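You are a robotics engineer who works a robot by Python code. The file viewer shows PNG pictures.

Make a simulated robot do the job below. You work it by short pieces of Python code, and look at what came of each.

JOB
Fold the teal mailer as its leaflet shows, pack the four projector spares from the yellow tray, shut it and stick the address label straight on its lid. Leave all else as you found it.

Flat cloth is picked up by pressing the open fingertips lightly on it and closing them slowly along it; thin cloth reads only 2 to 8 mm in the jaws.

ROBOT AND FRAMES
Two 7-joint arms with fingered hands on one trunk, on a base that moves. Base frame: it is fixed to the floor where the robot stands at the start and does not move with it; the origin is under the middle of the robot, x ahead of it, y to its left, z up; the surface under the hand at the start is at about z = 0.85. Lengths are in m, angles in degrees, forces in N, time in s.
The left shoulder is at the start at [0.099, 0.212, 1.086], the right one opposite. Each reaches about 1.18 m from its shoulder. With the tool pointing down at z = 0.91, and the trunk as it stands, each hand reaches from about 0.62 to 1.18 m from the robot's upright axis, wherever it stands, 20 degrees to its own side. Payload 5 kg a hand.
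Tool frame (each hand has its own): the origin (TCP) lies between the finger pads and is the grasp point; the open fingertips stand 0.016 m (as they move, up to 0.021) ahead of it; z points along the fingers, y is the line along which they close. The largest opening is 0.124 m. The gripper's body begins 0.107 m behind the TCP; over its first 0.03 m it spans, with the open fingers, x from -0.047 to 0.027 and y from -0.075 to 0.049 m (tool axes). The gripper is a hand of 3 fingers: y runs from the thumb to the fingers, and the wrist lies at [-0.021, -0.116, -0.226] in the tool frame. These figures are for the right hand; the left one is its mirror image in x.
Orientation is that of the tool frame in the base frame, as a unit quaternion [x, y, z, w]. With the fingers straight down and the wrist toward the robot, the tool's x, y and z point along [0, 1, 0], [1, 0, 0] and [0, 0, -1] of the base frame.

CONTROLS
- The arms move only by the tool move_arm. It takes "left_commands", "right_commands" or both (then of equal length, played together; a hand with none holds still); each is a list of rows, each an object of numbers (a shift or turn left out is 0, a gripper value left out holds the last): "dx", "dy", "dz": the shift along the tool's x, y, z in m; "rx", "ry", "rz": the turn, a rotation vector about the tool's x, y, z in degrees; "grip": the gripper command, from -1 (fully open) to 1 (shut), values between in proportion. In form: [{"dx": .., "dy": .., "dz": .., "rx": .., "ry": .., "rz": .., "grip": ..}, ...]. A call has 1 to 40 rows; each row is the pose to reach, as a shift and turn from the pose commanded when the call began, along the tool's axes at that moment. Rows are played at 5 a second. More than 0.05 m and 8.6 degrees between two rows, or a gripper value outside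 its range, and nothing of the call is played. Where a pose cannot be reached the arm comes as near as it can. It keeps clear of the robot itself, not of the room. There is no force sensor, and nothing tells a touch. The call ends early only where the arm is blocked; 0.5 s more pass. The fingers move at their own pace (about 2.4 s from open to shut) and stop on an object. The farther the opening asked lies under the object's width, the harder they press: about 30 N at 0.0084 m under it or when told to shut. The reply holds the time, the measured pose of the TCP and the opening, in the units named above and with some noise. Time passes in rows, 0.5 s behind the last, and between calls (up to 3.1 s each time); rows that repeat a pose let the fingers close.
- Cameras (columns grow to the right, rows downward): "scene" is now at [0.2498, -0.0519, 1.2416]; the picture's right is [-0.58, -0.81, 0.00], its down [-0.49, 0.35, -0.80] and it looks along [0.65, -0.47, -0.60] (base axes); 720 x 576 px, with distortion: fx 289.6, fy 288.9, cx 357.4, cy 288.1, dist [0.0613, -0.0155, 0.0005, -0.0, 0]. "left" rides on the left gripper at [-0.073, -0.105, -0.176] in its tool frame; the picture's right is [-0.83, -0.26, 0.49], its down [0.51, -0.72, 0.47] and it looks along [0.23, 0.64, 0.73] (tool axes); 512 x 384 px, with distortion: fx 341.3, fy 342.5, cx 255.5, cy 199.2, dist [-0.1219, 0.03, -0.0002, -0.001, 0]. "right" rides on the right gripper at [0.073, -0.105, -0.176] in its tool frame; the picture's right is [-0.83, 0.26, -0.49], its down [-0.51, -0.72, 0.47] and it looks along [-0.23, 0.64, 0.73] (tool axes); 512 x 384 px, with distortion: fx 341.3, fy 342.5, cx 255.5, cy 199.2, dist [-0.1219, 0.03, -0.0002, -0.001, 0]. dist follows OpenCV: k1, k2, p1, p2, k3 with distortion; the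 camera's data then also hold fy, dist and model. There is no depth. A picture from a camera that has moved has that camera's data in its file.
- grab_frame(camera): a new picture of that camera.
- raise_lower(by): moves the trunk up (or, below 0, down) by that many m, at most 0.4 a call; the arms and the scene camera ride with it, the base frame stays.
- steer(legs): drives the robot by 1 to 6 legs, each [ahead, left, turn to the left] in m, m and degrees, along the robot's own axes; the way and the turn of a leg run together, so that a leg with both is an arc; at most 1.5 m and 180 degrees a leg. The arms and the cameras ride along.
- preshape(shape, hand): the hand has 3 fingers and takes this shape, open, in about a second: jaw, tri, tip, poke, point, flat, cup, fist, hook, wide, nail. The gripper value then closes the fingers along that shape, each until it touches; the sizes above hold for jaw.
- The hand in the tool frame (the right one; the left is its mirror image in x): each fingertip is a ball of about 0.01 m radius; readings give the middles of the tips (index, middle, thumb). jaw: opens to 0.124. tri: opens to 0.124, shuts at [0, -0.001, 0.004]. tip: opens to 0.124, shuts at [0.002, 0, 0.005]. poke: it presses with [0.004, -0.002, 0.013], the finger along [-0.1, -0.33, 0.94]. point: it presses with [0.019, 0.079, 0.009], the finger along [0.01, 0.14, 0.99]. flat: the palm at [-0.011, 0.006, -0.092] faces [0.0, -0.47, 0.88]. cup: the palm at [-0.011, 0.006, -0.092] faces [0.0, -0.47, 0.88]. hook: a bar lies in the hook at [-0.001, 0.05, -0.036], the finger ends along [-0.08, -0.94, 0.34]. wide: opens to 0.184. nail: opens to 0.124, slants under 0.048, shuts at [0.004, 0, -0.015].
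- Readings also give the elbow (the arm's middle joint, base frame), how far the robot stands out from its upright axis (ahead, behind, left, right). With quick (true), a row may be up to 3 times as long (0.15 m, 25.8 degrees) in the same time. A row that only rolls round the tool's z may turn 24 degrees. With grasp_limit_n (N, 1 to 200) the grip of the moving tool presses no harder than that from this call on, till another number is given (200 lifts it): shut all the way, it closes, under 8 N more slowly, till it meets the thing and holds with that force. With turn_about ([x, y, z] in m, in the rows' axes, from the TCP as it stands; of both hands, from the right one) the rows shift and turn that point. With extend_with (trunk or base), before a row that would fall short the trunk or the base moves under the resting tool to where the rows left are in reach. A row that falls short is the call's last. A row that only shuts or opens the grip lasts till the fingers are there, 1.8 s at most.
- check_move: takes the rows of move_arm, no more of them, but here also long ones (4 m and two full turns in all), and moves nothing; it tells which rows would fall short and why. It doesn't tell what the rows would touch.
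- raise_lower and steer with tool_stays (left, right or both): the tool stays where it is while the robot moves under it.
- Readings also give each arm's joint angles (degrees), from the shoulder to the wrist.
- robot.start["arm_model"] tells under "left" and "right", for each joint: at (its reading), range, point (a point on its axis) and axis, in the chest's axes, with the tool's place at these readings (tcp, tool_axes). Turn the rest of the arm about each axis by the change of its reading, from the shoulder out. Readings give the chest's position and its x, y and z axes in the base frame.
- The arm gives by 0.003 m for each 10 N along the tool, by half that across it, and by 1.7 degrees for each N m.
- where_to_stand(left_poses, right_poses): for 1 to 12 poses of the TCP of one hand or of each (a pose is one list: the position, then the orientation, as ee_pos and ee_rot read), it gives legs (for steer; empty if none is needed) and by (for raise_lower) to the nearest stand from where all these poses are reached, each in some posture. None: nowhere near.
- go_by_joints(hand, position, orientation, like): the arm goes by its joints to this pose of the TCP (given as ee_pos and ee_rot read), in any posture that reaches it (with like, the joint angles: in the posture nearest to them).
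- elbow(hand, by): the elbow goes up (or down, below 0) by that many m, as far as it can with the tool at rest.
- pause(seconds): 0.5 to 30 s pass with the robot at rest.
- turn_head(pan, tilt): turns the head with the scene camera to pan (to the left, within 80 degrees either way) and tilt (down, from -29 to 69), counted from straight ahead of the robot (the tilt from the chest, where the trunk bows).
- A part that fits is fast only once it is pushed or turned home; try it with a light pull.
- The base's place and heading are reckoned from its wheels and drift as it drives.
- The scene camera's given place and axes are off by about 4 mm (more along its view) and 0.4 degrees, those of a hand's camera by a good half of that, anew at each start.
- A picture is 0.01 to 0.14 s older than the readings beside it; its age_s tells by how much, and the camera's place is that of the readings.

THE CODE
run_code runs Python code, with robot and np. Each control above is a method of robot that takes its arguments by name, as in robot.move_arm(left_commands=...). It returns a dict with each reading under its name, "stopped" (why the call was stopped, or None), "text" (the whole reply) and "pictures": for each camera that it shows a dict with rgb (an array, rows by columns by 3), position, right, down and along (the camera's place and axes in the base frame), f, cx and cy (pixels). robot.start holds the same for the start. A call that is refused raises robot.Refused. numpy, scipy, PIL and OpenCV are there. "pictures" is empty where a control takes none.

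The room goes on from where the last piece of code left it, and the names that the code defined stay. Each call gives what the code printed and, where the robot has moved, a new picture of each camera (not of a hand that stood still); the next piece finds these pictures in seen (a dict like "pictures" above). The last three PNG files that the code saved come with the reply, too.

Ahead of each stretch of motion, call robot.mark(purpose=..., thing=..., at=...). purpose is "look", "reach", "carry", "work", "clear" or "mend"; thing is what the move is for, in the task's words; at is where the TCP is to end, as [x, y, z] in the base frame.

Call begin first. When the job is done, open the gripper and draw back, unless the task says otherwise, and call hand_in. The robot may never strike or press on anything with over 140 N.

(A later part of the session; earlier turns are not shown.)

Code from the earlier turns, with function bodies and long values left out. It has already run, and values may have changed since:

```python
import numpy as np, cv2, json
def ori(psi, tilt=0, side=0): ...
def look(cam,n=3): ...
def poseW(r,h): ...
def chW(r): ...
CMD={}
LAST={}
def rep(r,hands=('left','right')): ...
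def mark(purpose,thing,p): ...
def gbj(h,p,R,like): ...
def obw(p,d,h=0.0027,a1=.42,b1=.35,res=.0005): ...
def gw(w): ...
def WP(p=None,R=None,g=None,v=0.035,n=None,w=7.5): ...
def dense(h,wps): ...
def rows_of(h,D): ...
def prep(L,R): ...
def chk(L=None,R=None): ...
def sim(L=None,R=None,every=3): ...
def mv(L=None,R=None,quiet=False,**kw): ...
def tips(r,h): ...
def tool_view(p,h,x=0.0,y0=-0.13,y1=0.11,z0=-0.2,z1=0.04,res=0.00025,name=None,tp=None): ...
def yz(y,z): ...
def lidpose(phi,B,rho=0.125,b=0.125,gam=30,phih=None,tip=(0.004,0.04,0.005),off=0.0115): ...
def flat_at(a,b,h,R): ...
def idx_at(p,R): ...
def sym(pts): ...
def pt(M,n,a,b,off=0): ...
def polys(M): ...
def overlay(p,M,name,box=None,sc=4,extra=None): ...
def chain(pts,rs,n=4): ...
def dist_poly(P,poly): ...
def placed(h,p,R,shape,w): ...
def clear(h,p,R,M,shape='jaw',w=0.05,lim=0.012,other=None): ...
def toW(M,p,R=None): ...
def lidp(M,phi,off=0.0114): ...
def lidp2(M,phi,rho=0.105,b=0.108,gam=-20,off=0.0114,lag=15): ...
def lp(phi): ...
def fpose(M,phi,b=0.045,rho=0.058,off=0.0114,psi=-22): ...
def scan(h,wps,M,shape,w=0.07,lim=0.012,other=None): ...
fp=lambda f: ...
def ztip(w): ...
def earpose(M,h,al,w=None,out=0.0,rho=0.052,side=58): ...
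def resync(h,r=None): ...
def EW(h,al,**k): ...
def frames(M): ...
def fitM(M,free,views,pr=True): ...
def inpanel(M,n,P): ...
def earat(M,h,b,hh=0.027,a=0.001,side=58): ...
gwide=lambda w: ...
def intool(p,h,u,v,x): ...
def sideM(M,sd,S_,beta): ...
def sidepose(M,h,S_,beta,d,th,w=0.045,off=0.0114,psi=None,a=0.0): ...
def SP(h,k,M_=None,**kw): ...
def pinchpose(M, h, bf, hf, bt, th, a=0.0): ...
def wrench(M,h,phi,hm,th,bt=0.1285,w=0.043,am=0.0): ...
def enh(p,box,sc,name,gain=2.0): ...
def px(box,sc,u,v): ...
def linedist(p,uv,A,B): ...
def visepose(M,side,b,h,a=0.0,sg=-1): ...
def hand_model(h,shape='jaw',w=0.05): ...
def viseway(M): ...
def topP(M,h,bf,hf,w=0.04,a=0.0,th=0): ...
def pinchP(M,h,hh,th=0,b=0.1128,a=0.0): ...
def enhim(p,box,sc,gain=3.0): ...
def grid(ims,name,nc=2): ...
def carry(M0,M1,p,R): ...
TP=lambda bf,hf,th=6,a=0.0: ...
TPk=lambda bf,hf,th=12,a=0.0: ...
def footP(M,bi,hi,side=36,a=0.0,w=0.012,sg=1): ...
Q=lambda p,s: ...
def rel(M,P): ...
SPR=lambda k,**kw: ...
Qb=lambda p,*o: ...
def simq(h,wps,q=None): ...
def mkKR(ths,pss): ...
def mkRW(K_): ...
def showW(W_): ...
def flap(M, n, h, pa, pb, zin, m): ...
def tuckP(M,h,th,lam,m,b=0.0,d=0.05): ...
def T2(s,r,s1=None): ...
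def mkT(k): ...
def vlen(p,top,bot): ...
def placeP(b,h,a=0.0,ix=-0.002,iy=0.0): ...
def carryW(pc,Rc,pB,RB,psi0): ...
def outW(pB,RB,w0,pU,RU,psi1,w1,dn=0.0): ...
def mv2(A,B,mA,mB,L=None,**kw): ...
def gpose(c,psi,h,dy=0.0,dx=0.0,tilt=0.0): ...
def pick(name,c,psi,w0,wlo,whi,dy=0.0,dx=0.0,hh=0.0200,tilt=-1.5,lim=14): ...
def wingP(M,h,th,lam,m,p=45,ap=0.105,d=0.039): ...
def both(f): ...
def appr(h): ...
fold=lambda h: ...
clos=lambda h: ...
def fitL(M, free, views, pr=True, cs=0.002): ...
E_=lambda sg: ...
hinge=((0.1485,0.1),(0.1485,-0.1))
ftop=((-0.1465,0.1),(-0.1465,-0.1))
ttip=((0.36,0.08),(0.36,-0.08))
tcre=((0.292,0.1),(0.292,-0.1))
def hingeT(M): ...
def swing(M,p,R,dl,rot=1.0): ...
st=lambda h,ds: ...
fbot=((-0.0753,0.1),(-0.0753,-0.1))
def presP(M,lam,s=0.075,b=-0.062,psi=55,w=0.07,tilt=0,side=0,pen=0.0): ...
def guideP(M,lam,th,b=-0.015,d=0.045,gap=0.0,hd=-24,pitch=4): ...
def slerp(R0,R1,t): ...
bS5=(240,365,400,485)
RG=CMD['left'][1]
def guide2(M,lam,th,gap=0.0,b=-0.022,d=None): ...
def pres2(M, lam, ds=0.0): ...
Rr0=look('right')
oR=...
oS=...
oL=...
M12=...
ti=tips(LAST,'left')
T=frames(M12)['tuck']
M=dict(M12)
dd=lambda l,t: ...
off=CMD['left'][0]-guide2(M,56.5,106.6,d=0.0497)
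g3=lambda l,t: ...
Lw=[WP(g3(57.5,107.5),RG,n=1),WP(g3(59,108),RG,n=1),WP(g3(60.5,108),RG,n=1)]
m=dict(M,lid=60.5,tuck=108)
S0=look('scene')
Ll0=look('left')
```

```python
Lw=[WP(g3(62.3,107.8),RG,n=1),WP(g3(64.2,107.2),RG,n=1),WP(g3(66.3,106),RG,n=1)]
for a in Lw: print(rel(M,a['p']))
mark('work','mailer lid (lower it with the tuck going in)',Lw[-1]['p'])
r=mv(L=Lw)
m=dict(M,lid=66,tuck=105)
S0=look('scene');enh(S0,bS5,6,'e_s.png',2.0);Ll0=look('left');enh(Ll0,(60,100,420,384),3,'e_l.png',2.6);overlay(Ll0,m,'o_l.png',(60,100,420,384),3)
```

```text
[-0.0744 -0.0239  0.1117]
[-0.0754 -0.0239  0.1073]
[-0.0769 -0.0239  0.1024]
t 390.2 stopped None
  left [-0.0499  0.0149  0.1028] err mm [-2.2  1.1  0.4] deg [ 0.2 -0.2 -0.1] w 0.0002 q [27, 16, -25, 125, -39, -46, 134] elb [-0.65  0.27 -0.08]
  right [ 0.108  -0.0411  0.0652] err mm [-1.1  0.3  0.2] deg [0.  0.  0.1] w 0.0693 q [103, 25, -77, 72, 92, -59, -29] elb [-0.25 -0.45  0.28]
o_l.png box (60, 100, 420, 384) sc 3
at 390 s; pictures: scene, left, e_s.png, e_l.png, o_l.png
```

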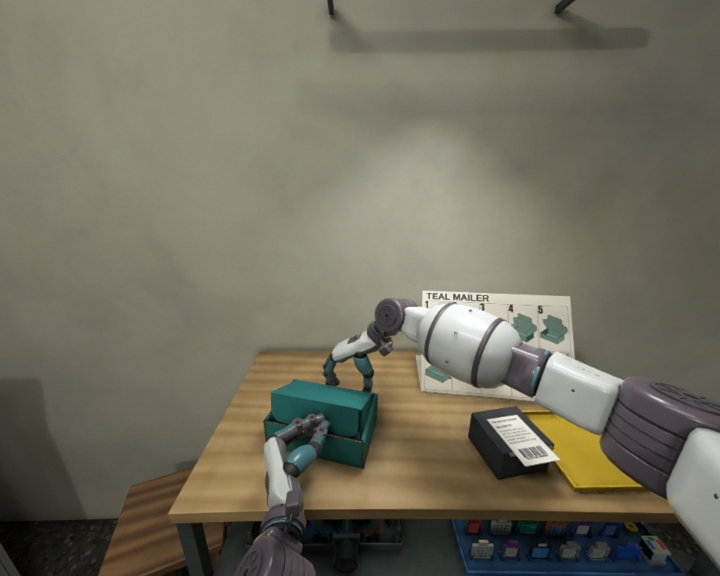

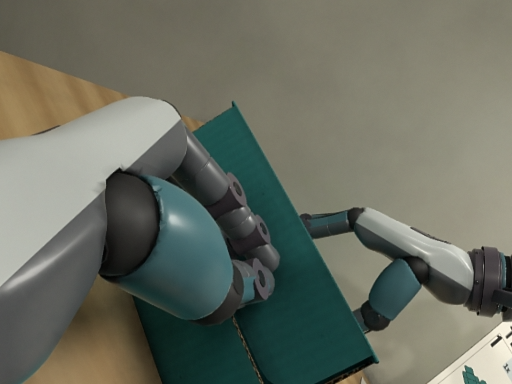

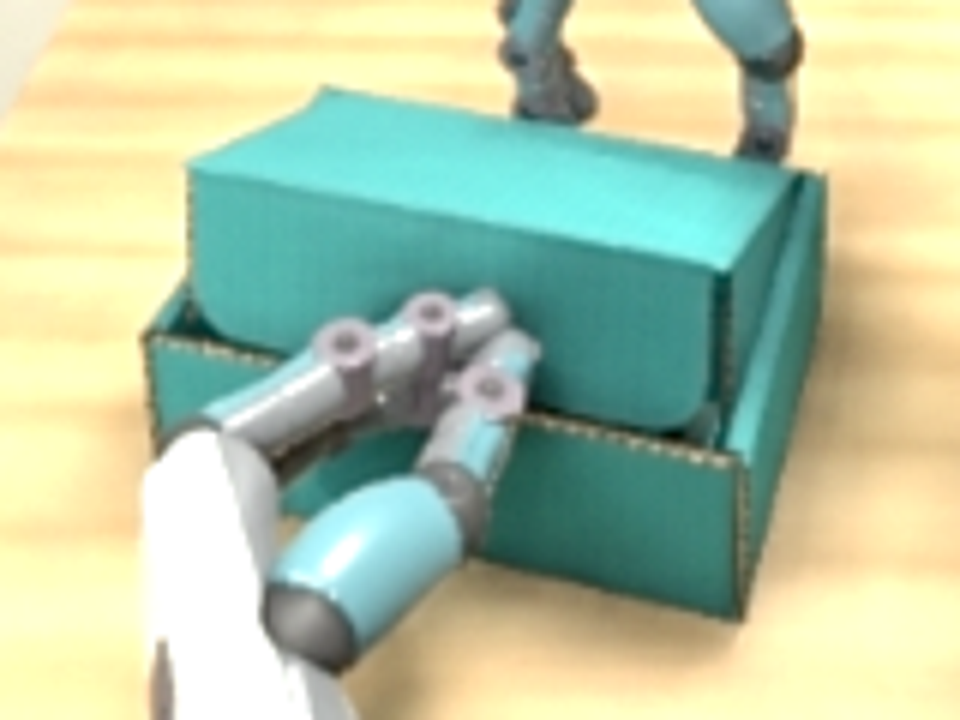

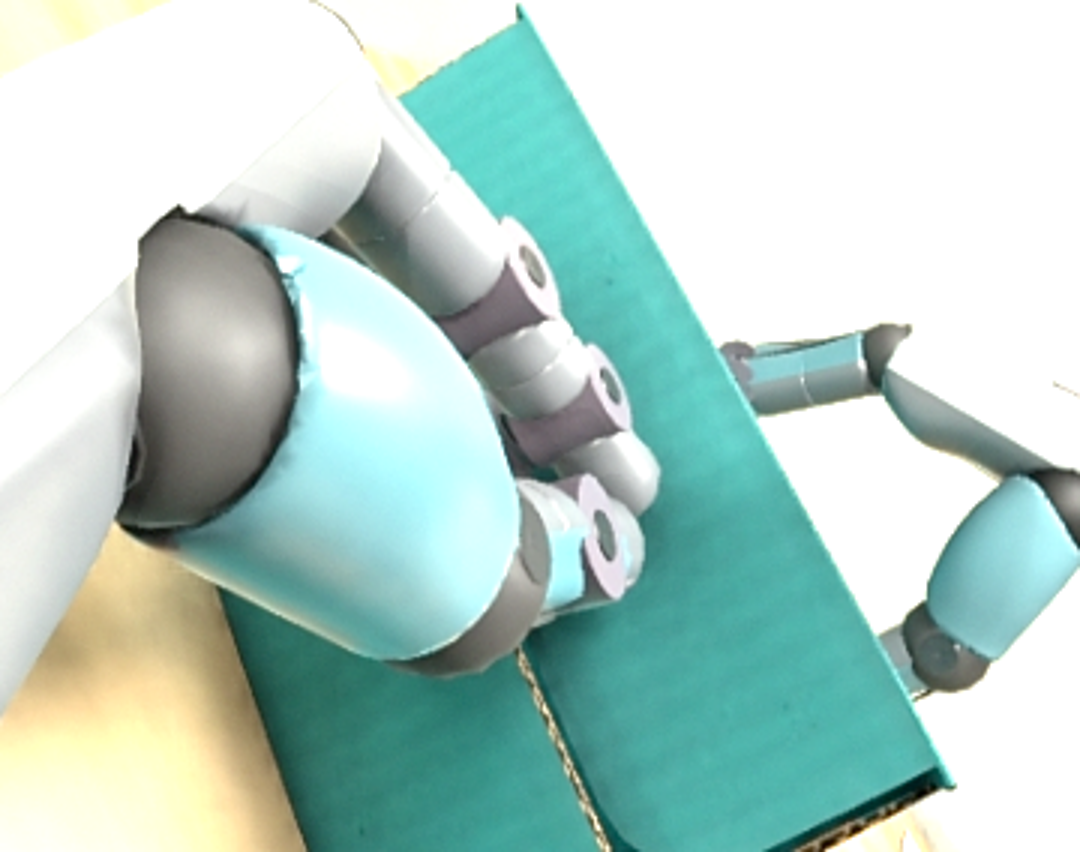

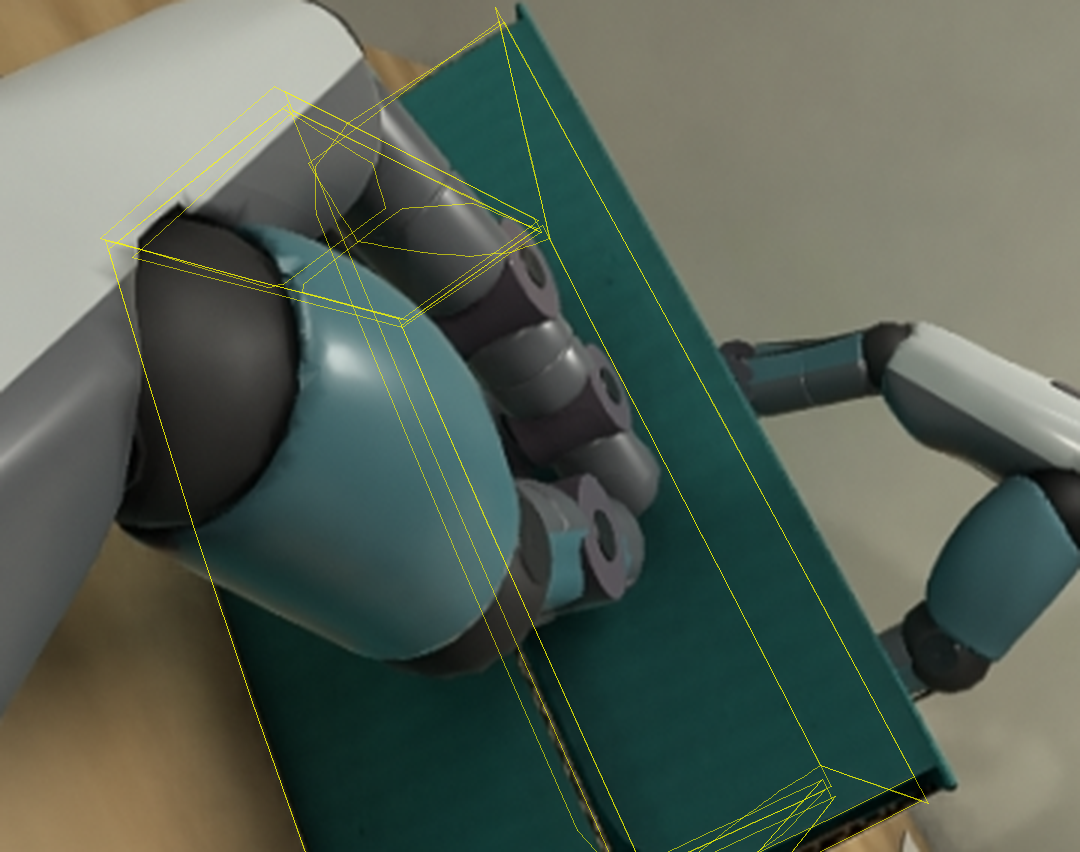

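```python
Ll0=look('left',6);Rr0=look('right',3)
enh(Ll0,(200,290,400,384),6,'e_l2.png',3.2);enh(Rr0,(0,0,400,384),3,'e_r.png',2.0)
oS=[('F',-0.1465,-0.113,735,463),('F',-0.1465,0.113,155,337),('F',*ftop,530,418),('F',*fbot,490,561),('F',*fbot,720,615),('tuck',*ttip,620,425),('lid',0.292,0.1056,187,165),('lid',0.292,-0.1056,728,272),('K',0.1485,-0.113,815,174),('K',0.1485,0.113,326,88)]
oL=[('F',*fbot,220,595),('F',*fbot,301,845),('F',*ftop,523,660),('F',*ftop,604,845),('tuck',*tcre,560,80,-0.0014),('tuck',*tcre,875,630,-0.0014),('lid',0.292,-0.1056,953,786),('lid',0.292,0.1056,520,5),('tuck',0.292,-0.1,937,767,-0.0014),('tuck',(0.292,-0.1),(0.342,-0.1),760,850,-0.0014),('tuck',(0.292,0.1),(0.342,0.1),402,98,-0.0014),('tuck',0.36,-0.081,605,815,-0.0014)]
M13=fitL(dict(M,lid=63.5,tuck=106),['a','b','yaw','lid','tuck','F'],[(S0,bS5,6,oS),(Ll0,(60,100,420,384),3,oL)])
ti=tips(LAST,'left');T=frames(M13)['tuck'];print(((ti-T[1])@T[0]).round(4),rel(M13,ti))
print(rel(M13,pt(M13,'tuck',0.36,0)),rel(M13,pt(M13,'tuck',0.292,0)),rel(M13,pt(M13,'F',-0.1465,0)))
```

```text
{'a': 0.0326, 'b': 0.0171, 'yaw': -15.3, 'lid': 63.2, 'tuck': 109.5, 'F': 92.8} cam mm [-1.4  0.8 -2.9  1.4 -0.8 -1.4] res [ 0.1 -0.2  0.1 -0.3  0.3 -0.4 -0.7  0.8 -1.1 -0.1 -0.1 -0.5  0.3  0.5  0.7  0.4  0.1  1.4 -0.3 -0.1  0.4 -2.3  0.1  0.6 -0.4 -0.4  0.6 -1.5 -0.1
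  0.1 -0.2  0.4]
[[ 0.3241 -0.0203 -0.015 ]
 [ 0.348  -0.0224 -0.015 ]
 [ 0.333  -0.0317 -0.0193]] [[-0.0731 -0.0203  0.1106]
 [-0.0761 -0.0224  0.0869]
 [-0.0785 -0.0317  0.1024]]
[-0.0627 -0.      0.0732] [-0.0541 -0.      0.1406] [-0.0705  0.      0.0738]
at 390 s; pictures: e_l2.png, e_r.png
```

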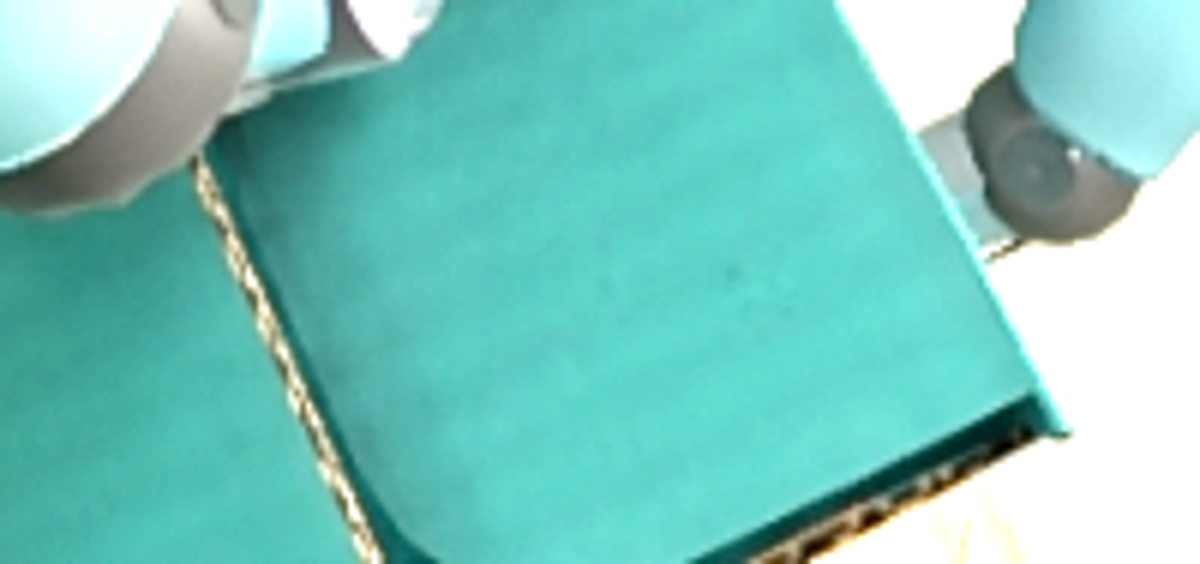

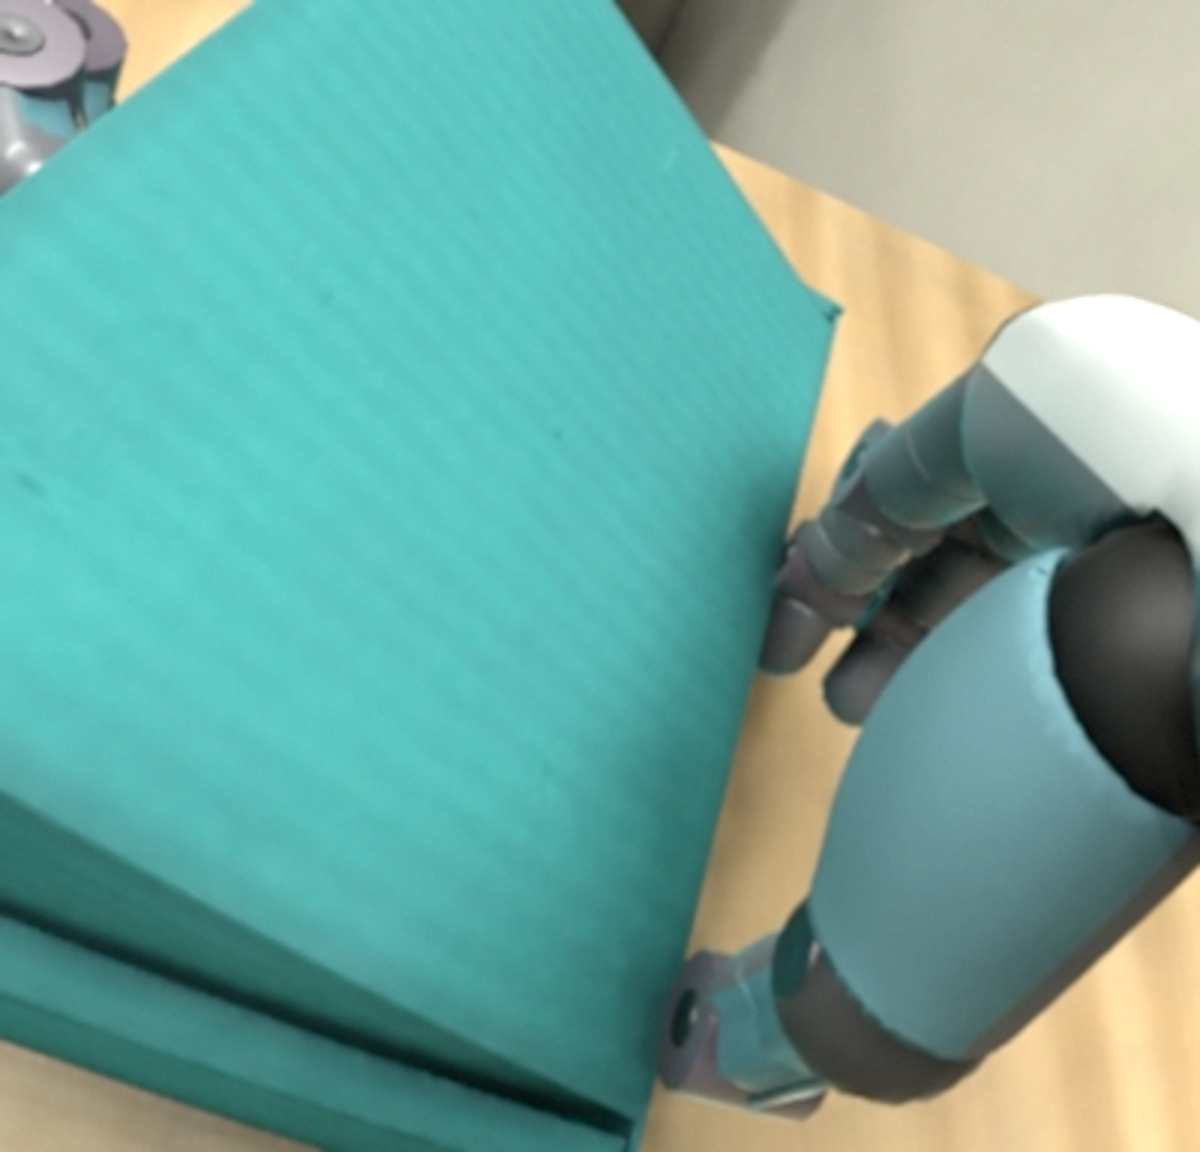

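```python
M=dict(M13,F=92)
WC=0.04
def cornP(M,lam,th,tilt=35,gT=0.0,gL=0.0,b=-0.015,d=None,w=WC,psi=0):
    m=dict(M,lid=lam,tuck=th);T=frames(m);R=toW(M,[0,0,0],ori(psi,tilt,0))[1]
    tb=R@[0,-(w/2+0.011),0.004];fb=R@[0.003,w/2+0.010,0.005]
    if d is not None: return pt(m,'tuck',0.292+d,b,-(0.0114+gT))-tb,R
    A=np.array([T['tuck'][0][:,2],T['lid'][0][:,2],T['lid'][0][:,1]])
    y=np.array([A[0]@(T['tuck'][1]-tb)-(0.0114+gT),A[1]@(T['lid'][1]-fb)-(0.0114+gL),A[2]@(T['lid'][1]-tb)+b])
    return np.linalg.solve(A,y),R
def cinfo(M,lam,th,p,R,w=WC):
    T=frames(dict(M,lid=lam,tuck=th));tb=p+R@[0,-(w/2+0.011),0.004];fb=p+R@[0.003,w/2+0.010,0.005]
    u=(tb-T['tuck'][1])@T['tuck'][0];v=(fb-T['lid'][1])@T['lid'][0]
    return 'thumb %s d %.3f gap %.3f | fing %s s %.3f gap %.3f'%(rel(M,tb),u[0]-.292,-u[2]-.0114,rel(M,fb),v[0]-.1485,-v[2]-.0114)
for lam,th in ((58,107),(60,107),(63,107),(66,105.5),(68,104),(70,103)):
    p,R=cornP(M,lam,th);print(lam,th,cinfo(M,lam,th,p,R),clear('left',p,R,dict(M,lid=lam,tuck=th),'jaw',WC,0.008,placed('right',*CMD['right'],'jaw',0.07)))
ph,Rh=cornP(M,58,70,gT=0.013,d=0.046);print(rel(M,ph),cinfo(M,58,70,ph,Rh))
pc=rel(M,CMD['left'][0]);print(pc)
Lw=[WP(toW(M,pc+[-0.001,0,-0.0015]),RG,n=1),WP(toW(M,pc+[-0.012,0,-0.001]),RG,n=2),WP(toW(M,[-0.112,-0.023,0.118]),RG,v=0.02),WP(toW(M,[-0.135,-0.02,0.15]),slerp(RG,Rh,0.3),g=gwide(0.015),w=8.4),WP(toW(M,[-0.115,-0.017,0.172]),slerp(RG,Rh,0.75),g=gwide(WC),w=8.4),WP(ph,Rh,w=8.4),WP(n=1)]
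for i,((p,R,g),(q,e,el)) in enumerate(zip(dense('left',Lw),simq('left',Lw))):
    print(i,rel(M,p),q.round(),round(e,4),el.round(2),clear('left',p,R,dict(M,lid=57,tuck=70),'jaw',(1-g)*0.092,0.008,placed('right',*CMD['right'],'jaw',0.07)))
chk(L=Lw)
```

```text
58 107 thumb [-0.0698 -0.015   0.1135] d 0.043 gap -0.000 | fing [-0.0193 -0.012   0.1476] s 0.117 gap 0.000 [('index', 'lid', 0), ('middle', 'lid', 0), ('thumb', 'tuck', -1)]
60 107 thumb [-0.0708 -0.015   0.1093] d 0.042 gap -0.000 | fing [-0.0203 -0.012   0.1435] s 0.115 gap 0.000 [('index', 'lid', 0), ('middle', 'lid', 0), ('thumb', 'tuck', -1)]
63 107 thumb [-0.0721 -0.015   0.1032] d 0.040 gap -0.000 | fing [-0.0216 -0.012   0.1374] s 0.113 gap -0.000 [('index', 'lid', 0), ('middle', 'lid', 0), ('thumb', 'tuck', -1)]
66 105.5 thumb [-0.0741 -0.015   0.0976] d 0.039 gap -0.000 | fing [-0.0236 -0.012   0.1318] s 0.112 gap 0.000 [('index', 'lid', 0), ('middle', 'lid', 0), ('thumb', 'tuck', -1)]
68 104 thumb [-0.0756 -0.015   0.094 ] d 0.038 gap 0.000 | fing [-0.025  -0.012   0.1282] s 0.111 gap -0.000 [('index', 'lid', 0), ('middle', 'lid', 0), ('thumb', 'tuck', -1)]
70 103 thumb [-0.0766 -0.015   0.0903] d 0.036 gap 0.000 | fing [-0.0261 -0.012   0.1244] s 0.111 gap 0.000 [('index', 'lid', 0), ('middle', 'lid', 0), ('thumb', 'F', 6), ('thumb', 'tuck', -1)]
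[-0.0759 -0.015   0.1639] thumb [-0.099  -0.015   0.1429] d 0.046 gap 0.013 | fing [-0.0484 -0.012   0.177 ] s 0.157 gap 0.009
[-0.0767 -0.0244  0.1024]
0 [-0.0777 -0.0244  0.1009] [ 27.  16. -25. 125. -39. -46. 134.] 0.0 [-0.65  0.26 -0.08] [('index', 'tuck', -11), ('middle', 'F', -1), ('thumb', 'tuck', -1)]
1 [-0.0832 -0.0244  0.1012] [ 26.  16. -25. 126. -39. -46. 134.] 0.0 [-0.65  0.27 -0.08] [('index', 'tuck', -12), ('middle', 'F', 1), ('thumb', 'tuck', -1)]
2 [-0.0887 -0.0244  0.1014] [ 26.  16. -25. 126. -39. -46. 134.] 0.0 [-0.66  0.27 -0.08] [('index', 'tuck', -11), ('middle', 'F', 4), ('thumb', 'tuck', -1)]
3 [-0.1004 -0.0237  0.1097] [ 25.  17. -25. 129. -38. -47. 134.] 0.0 [-0.66  0.27 -0.07] [('index', 'tuck', -11), ('middle', 'tuck', 7), ('thumb', 'tuck', -8)]
4 [-0.112 -0.023  0.118] [ 24.  17. -24. 131. -38. -48. 133.] 0.0 [-0.67  0.28 -0.07] [('index', 'tuck', 1), ('middle', 'tuck', 1), ('thumb', 'tuck', 0)]
5 [-0.1178 -0.0223  0.126 ] [ 26.  22. -26. 133. -35. -50. 128.] 0.0 [-0.66  0.31 -0.06] [('middle', 'tuck', -1)]
6 [-0.1235 -0.0215  0.134 ] [ 28.  26. -27. 134. -32. -52. 123.] 0.0 [-0.64  0.35 -0.05] [('middle', 'tuck', 5)]
7 [-0.1293 -0.0208  0.142 ] [ 30.  31. -28. 136. -28. -54. 118.] 0.0 [-0.63  0.38 -0.03] []
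8 [-0.135 -0.02   0.15 ] [ 32.  35. -30. 138. -25. -56. 113.] 0.0 [-0.61  0.41 -0.01] []
9 [-0.131  -0.0194  0.1544] [ 36.  39. -32. 138. -21. -57. 107.] 0.0 [-0.59  0.43  0.01] []
10 [-0.127  -0.0188  0.1588] [ 41.  42. -34. 138. -16. -59. 101.] 0.0 [-0.56  0.46  0.04] []
11 [-0.123  -0.0182  0.1632] [ 45.  45. -37. 139. -12. -60.  94.] 0.0 [-0.54  0.47  0.06] []
12 [-0.119  -0.0176  0.1676] [ 50.  47. -39. 138.  -7. -61.  87.] 0.0 [-0.52  0.49  0.09] []
13 [-0.115 -0.017  0.172] [ 55.  49. -42. 138.  -2. -63.  80.] 0.0 [-0.5   0.49  0.11] []
14 [-0.102  -0.0163  0.1693] [ 60.  49. -45. 136.   1. -63.  73.] 0.0 [-0.47  0.49  0.12] []
15 [-0.0889 -0.0157  0.1666] [ 65.  49. -48. 134.   5. -64.  65.] 0.0 [-0.45  0.49  0.14] []
16 [-0.0759 -0.015   0.1639] [ 69.  48. -51. 132.   8. -65.  58.] 0.0 [-0.43  0.49  0.15] []
17 [-0.0759 -0.015   0.1639] [ 69.  48. -51. 132.   8. -65.  58.] 0.0 [-0.43  0.49  0.15] []
18 rows: every row is in reach
left fingertips at the last pose, as now bent (base frame): [[0.697, -0.16, 1.014], [0.708, -0.138, 1.013], [0.694, -0.146, 1.007]]
at 390 s; pictures: scene
```

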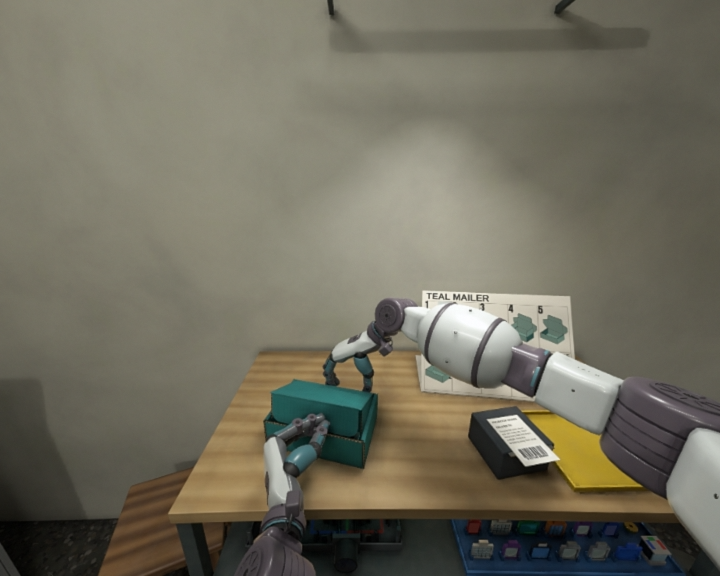

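```python
Lw=[WP(toW(M,pc+[-0.012,0,-0.0005]),RG,n=2),WP(toW(M,[-0.122,-0.023,0.117]),RG,v=0.02),WP(toW(M,[-0.138,-0.02,0.15]),slerp(RG,Rh,0.3),g=gwide(0.015),w=8.4),WP(toW(M,[-0.115,-0.017,0.172]),slerp(RG,Rh,0.75),g=gwide(WC),w=8.4),WP(ph,Rh,w=8.4),WP(n=1)]
mark('mend','mailer lid (take it anew: thumb on the tuck, fingers on the lid)',ph)
r=mv(L=Lw)
m=dict(M,lid=58,tuck=70)
S0=look('scene');enh(S0,bS5,6,'e_s.png',2.0);Ll0=look('left');overlay(Ll0,m,'o_l.png',(0,0,512,384),2);enh(Ll0,(0,0,512,384),2.5,'e_l.png',2.0)
print(LAST['left_fingertips'])
```

```text
t 394.1 stopped None
  left [-0.045   0.0248  0.1649] err mm [-0.5  2.2  1. ] deg [-0.   0.  -0.2] w 0.0387 q [70, 49, -52, 132, 8, -65, 59] elb [-0.43  0.49  0.16]
  right [ 0.1092 -0.0413  0.065 ] err mm [0.2 0.1 0. ] deg [-0.2  0.  -0.1] w 0.068 q [103, 25, -77, 73, 92, -58, -28] elb [-0.25 -0.45  0.28]
o_l.png box (0, 0, 512, 384) sc 2
[[-0.0084, 0.0308, 0.0048], [0.0159, 0.0302, 0.0056], [0.0001, -0.0301, 0.0041]]
at 394 s; pictures: scene, left, e_s.png, o_l.png, e_l.png
```

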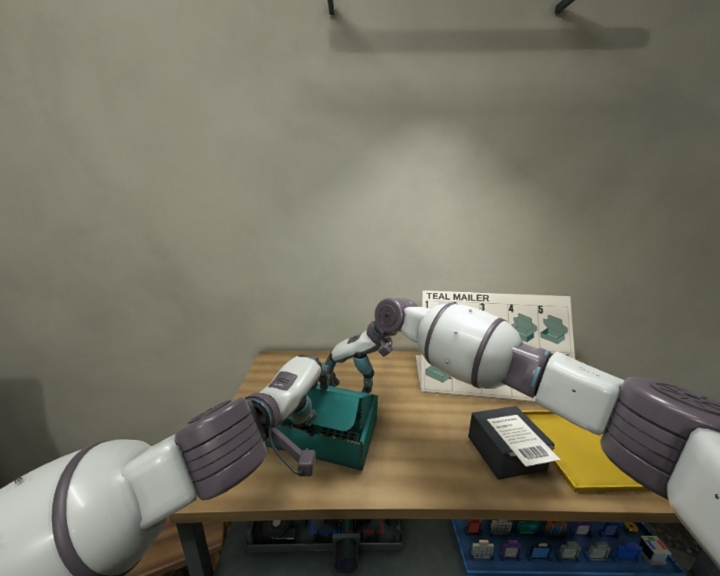

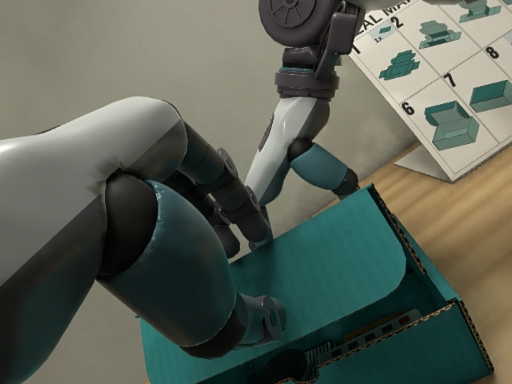

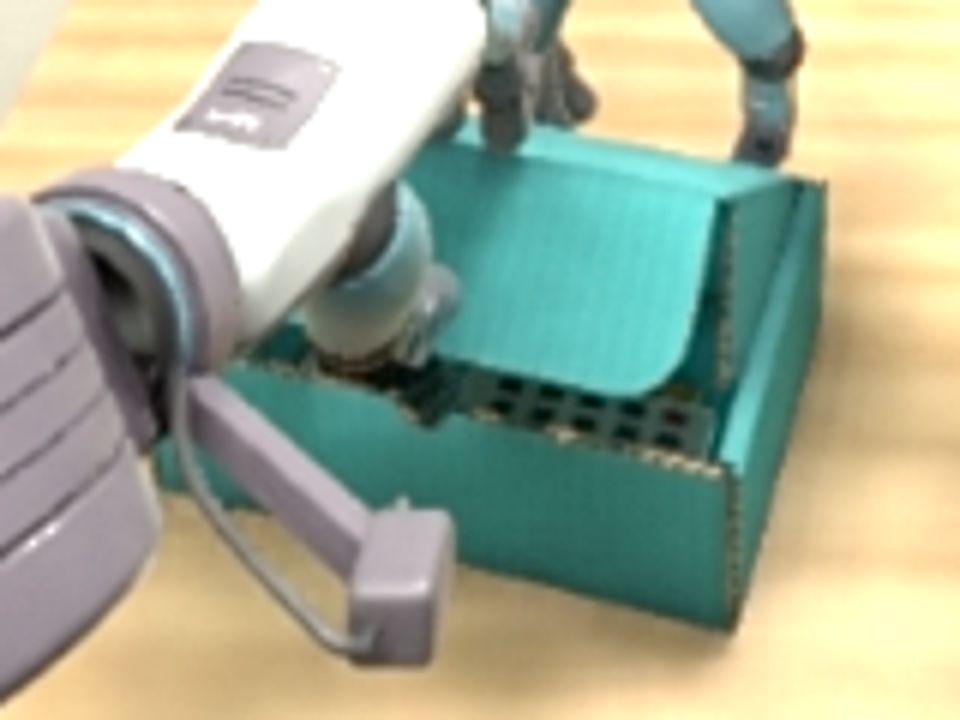

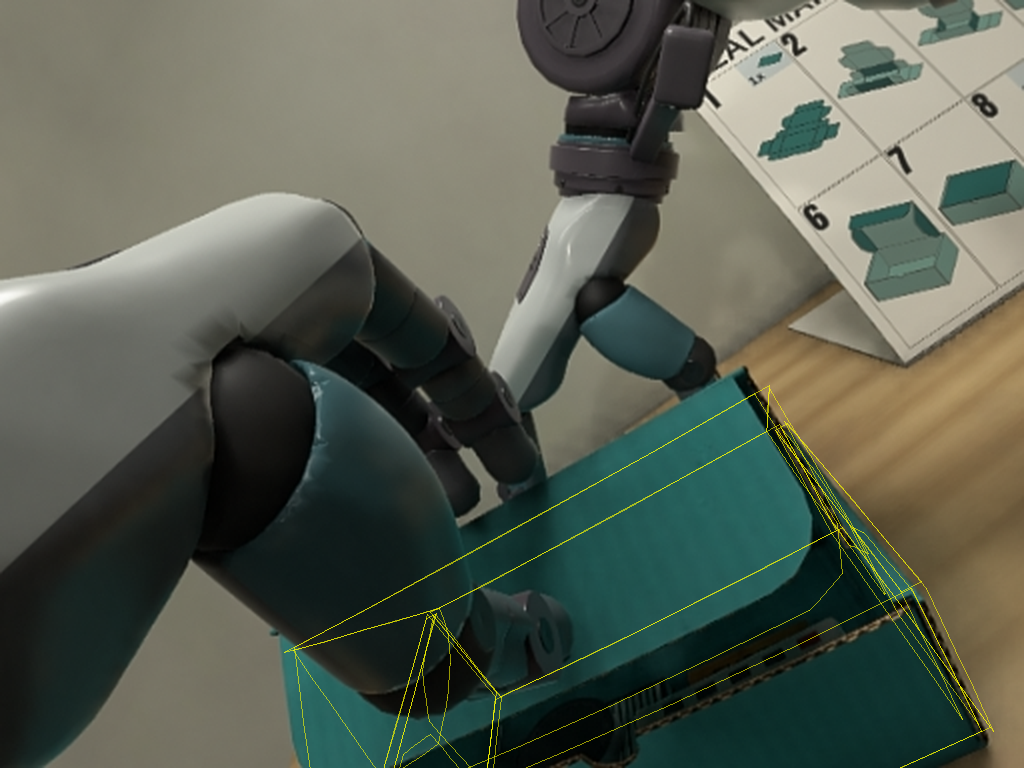

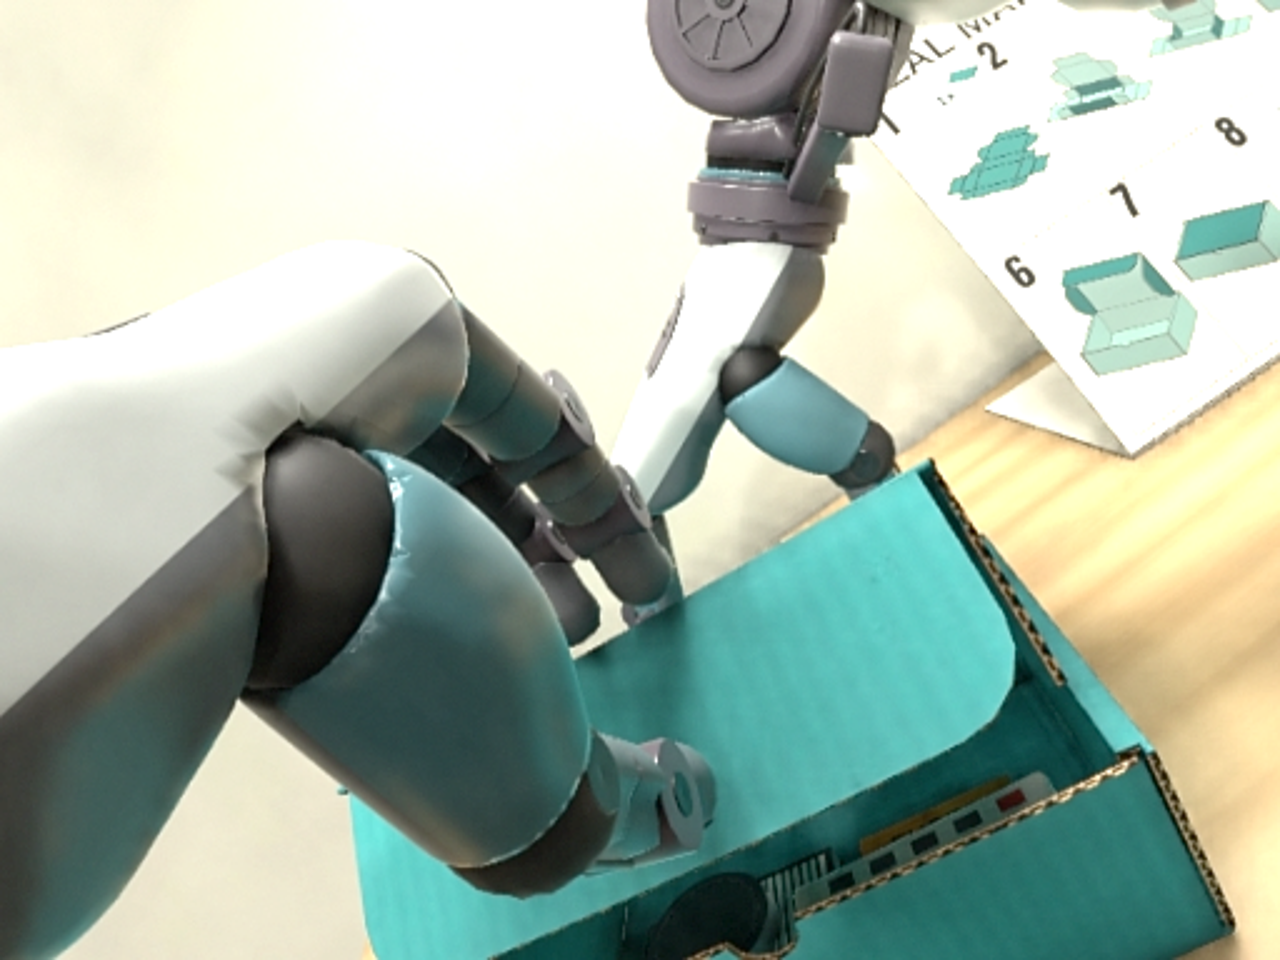

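```python
Rr0=look('right',3);enh(Rr0,(0,0,400,384),3,'e_r.png',2.0)
oS=[('F',-0.1465,-0.113,726,472),('F',*ftop,530,429),('F',*ftop,260,368),('F',*fbot,490,573),('F',*fbot,715,629),('tuck',*ttip,490,369),('tuck',*ttip,600,394),('lid',0.292,-0.1056,730,200),('K',0.1485,-0.113,815,181)]
oL=[('F',-0.1465,-0.113,1138,756),('F',*ftop,820,908),('F',*ftop,1100,773),('F',-0.0753,-0.113,1228,930),('F',*fbot,1160,958),('tuck',*ttip,700,868),('tuck',*ttip,940,751),('tuck',*tcre,600,648,-0.0014),('tuck',*tcre,900,472,-0.0014),('lid',0.292,-0.1056,931,461),('lid',0.292,0.1056,340,793),('wR',0.2639,-0.169,1060,682)]
M14=fitL(dict(M,lid=53,tuck=68),['a','b','yaw','lid','tuck','F','wR'],[(S0,bS5,6,oS),(Ll0,(0,0,512,384),2.5,oL)])
print(cinfo(M14,M14['lid'],M14['tuck'],*poseW(LAST,'left')));print('right',rel(M14,tips(LAST,'right')))
overlay(Rr0,M14,'o_r.png',(0,0,512,384),2);overlay(Ll0,M14,'o_l.png',(150,150,512,384),3)
```

```text
{'a': 0.0291, 'b': 0.0204, 'yaw': -15.5, 'lid': 53.1, 'tuck': 72.7, 'F': 91.6, 'wR': 90.2} cam mm [-1.6 -0.1 -2.1  1.6  0.1 -2.6] res [ 0.2  0.1  0.2  0.1 -0.  -0.1 -0.1  0.   0.1 -0.6 -0.4  0.1  0.1 -0.1  0.6 -0.6 -1.5  0.2 -0.2  0.4 -0.3  0.4 -1.4  1.4 -0.5 -0.4  0.3 -0.2 -0.5]
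thumb [-0.0957 -0.0156  0.1439] d 0.055 gap 0.006 | fing [-0.0451 -0.0125  0.178 ] s 0.157 gap -0.001
right [[ 0.0895  0.0068  0.0603]
 [ 0.1124  0.0045  0.0598]
 [ 0.0898 -0.0837  0.0622]]
o_r.png box (0, 0, 512, 384) sc 2
o_l.png box (150, 150, 512, 384) sc 3
at 394 s; pictures: e_r.png, o_r.png, o_l.png
```

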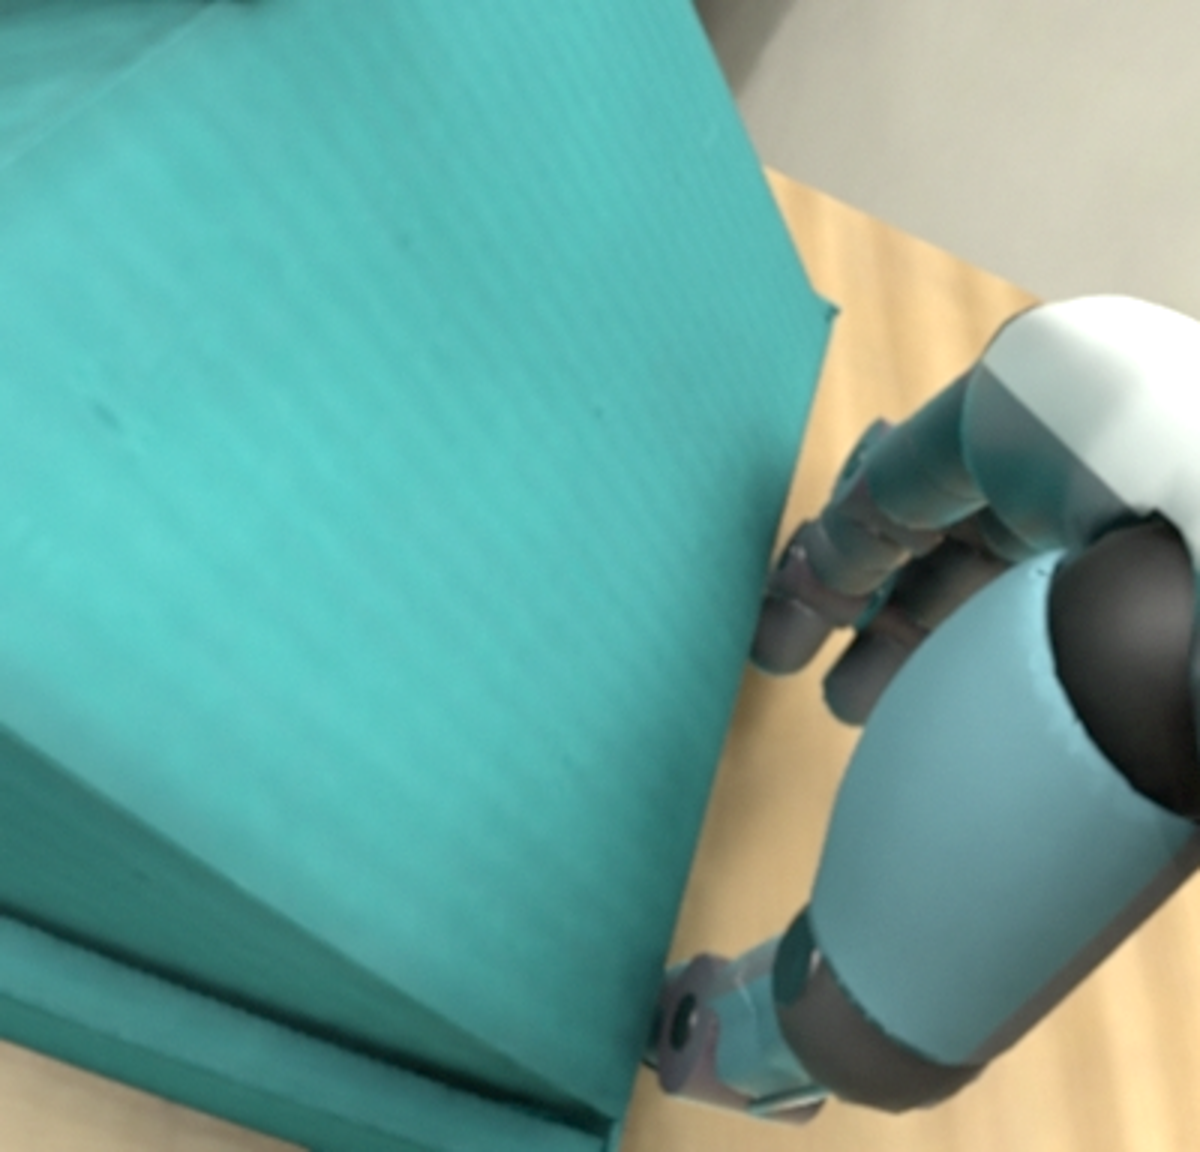

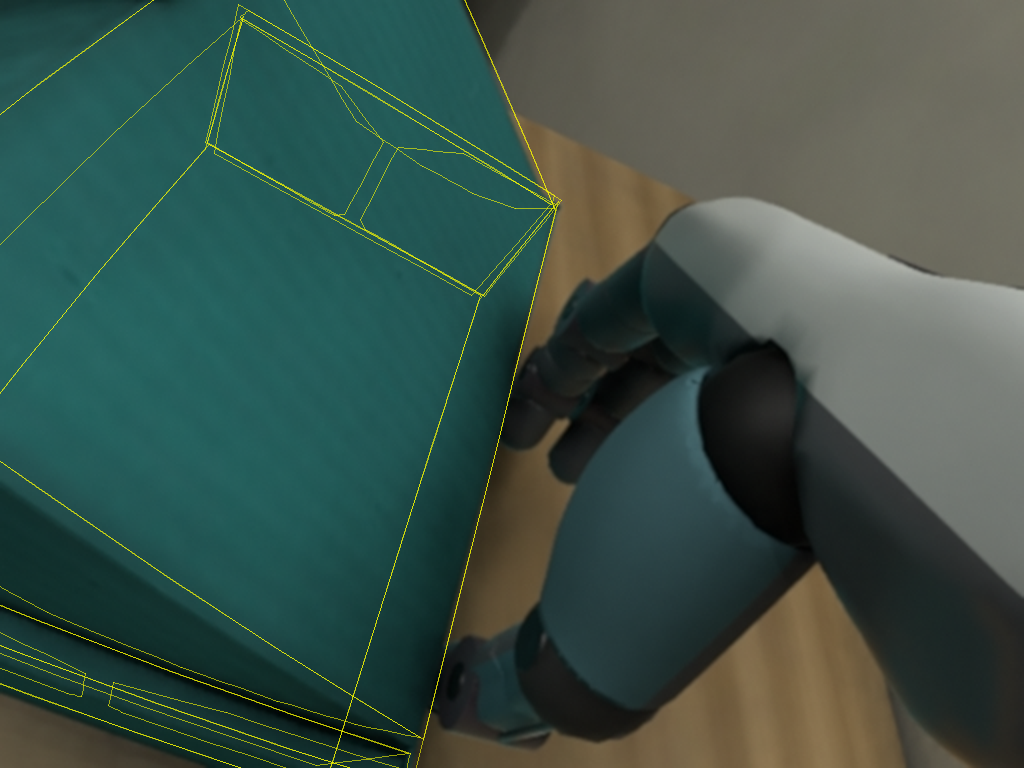

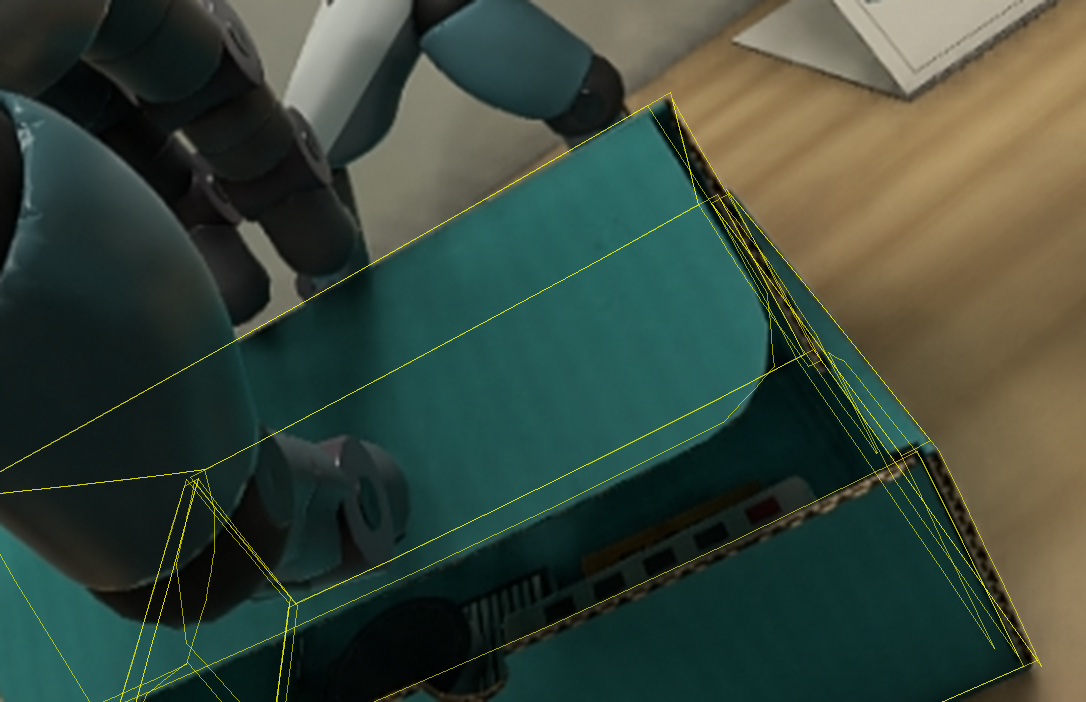

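```python
M=dict(M14,a=0.0322,b=0.0197,yaw=-15.3,F=92)
seq=[(53.5,76),(54.3,84),(55.3,92),(56.5,100),(57.8,105.5),(59,108)]
Lw=[]
for l,t in seq:
    p,R=cornP(M,l,t,b=-0.016);Lw.append(WP(p,R,n=1));print(l,t,cinfo(M,l,t,p,R))
Lw[0]['n']=2;Lw.append(WP(n=1))
mark('work','tuck flap (thumb folds it in, fingers hold the lid)',Lw[-2]['p'])
r=mv(L=Lw)
m=dict(M,lid=59,tuck=107)
S0=look('scene');enh(S0,bS5,6,'e_s.png',2.0);Ll0=look('left');overlay(Ll0,m,'o_l.png',(150,150,512,384),3);enh(Ll0,(150,150,512,384),3,'e_l.png',2.0)
```

```text
53.5 76 thumb [-0.0875 -0.016   0.138 ] d 0.050 gap -0.000 | fing [-0.0369 -0.013   0.1722] s 0.146 gap -0.000
54.3 84 thumb [-0.0825 -0.016   0.1319] d 0.047 gap -0.000 | fing [-0.032  -0.013   0.1661] s 0.139 gap -0.000
55.3 92 thumb [-0.0779 -0.016   0.1258] d 0.045 gap -0.000 | fing [-0.0274 -0.013   0.16  ] s 0.131 gap 0.000
56.5 100 thumb [-0.0735 -0.016   0.1196] d 0.044 gap -0.000 | fing [-0.023  -0.013   0.1538] s 0.124 gap 0.000
57.8 105.5 thumb [-0.0707 -0.016   0.1145] d 0.043 gap -0.000 | fing [-0.0202 -0.013   0.1487] s 0.118 gap -0.000
59 108 thumb [-0.0697 -0.016   0.111 ] d 0.042 gap -0.000 | fing [-0.0191 -0.013   0.1452] s 0.115 gap -0.000
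t 396.1 stopped None
  left [-0.0173  0.0176  0.1327] err mm [-0.3  1.1  0.7] deg [-0.1  0.2  0.1] w 0.0411 q [68, 47, -53, 127, 6, -61, 58] elb [-0.43  0.47  0.14]
  right [ 0.1096 -0.0415  0.0649] err mm [ 0.6 -0.2 -0.1] deg [ 0.1  0.1 -0.3] w 0.0724 q [103, 25, -77, 73, 92, -58, -28] elb [-0.25 -0.45  0.28]
o_l.png box (150, 150, 512, 384) sc 3
at 396 s; pictures: scene, right, left, e_s.png, o_l.png, e_l.png
```

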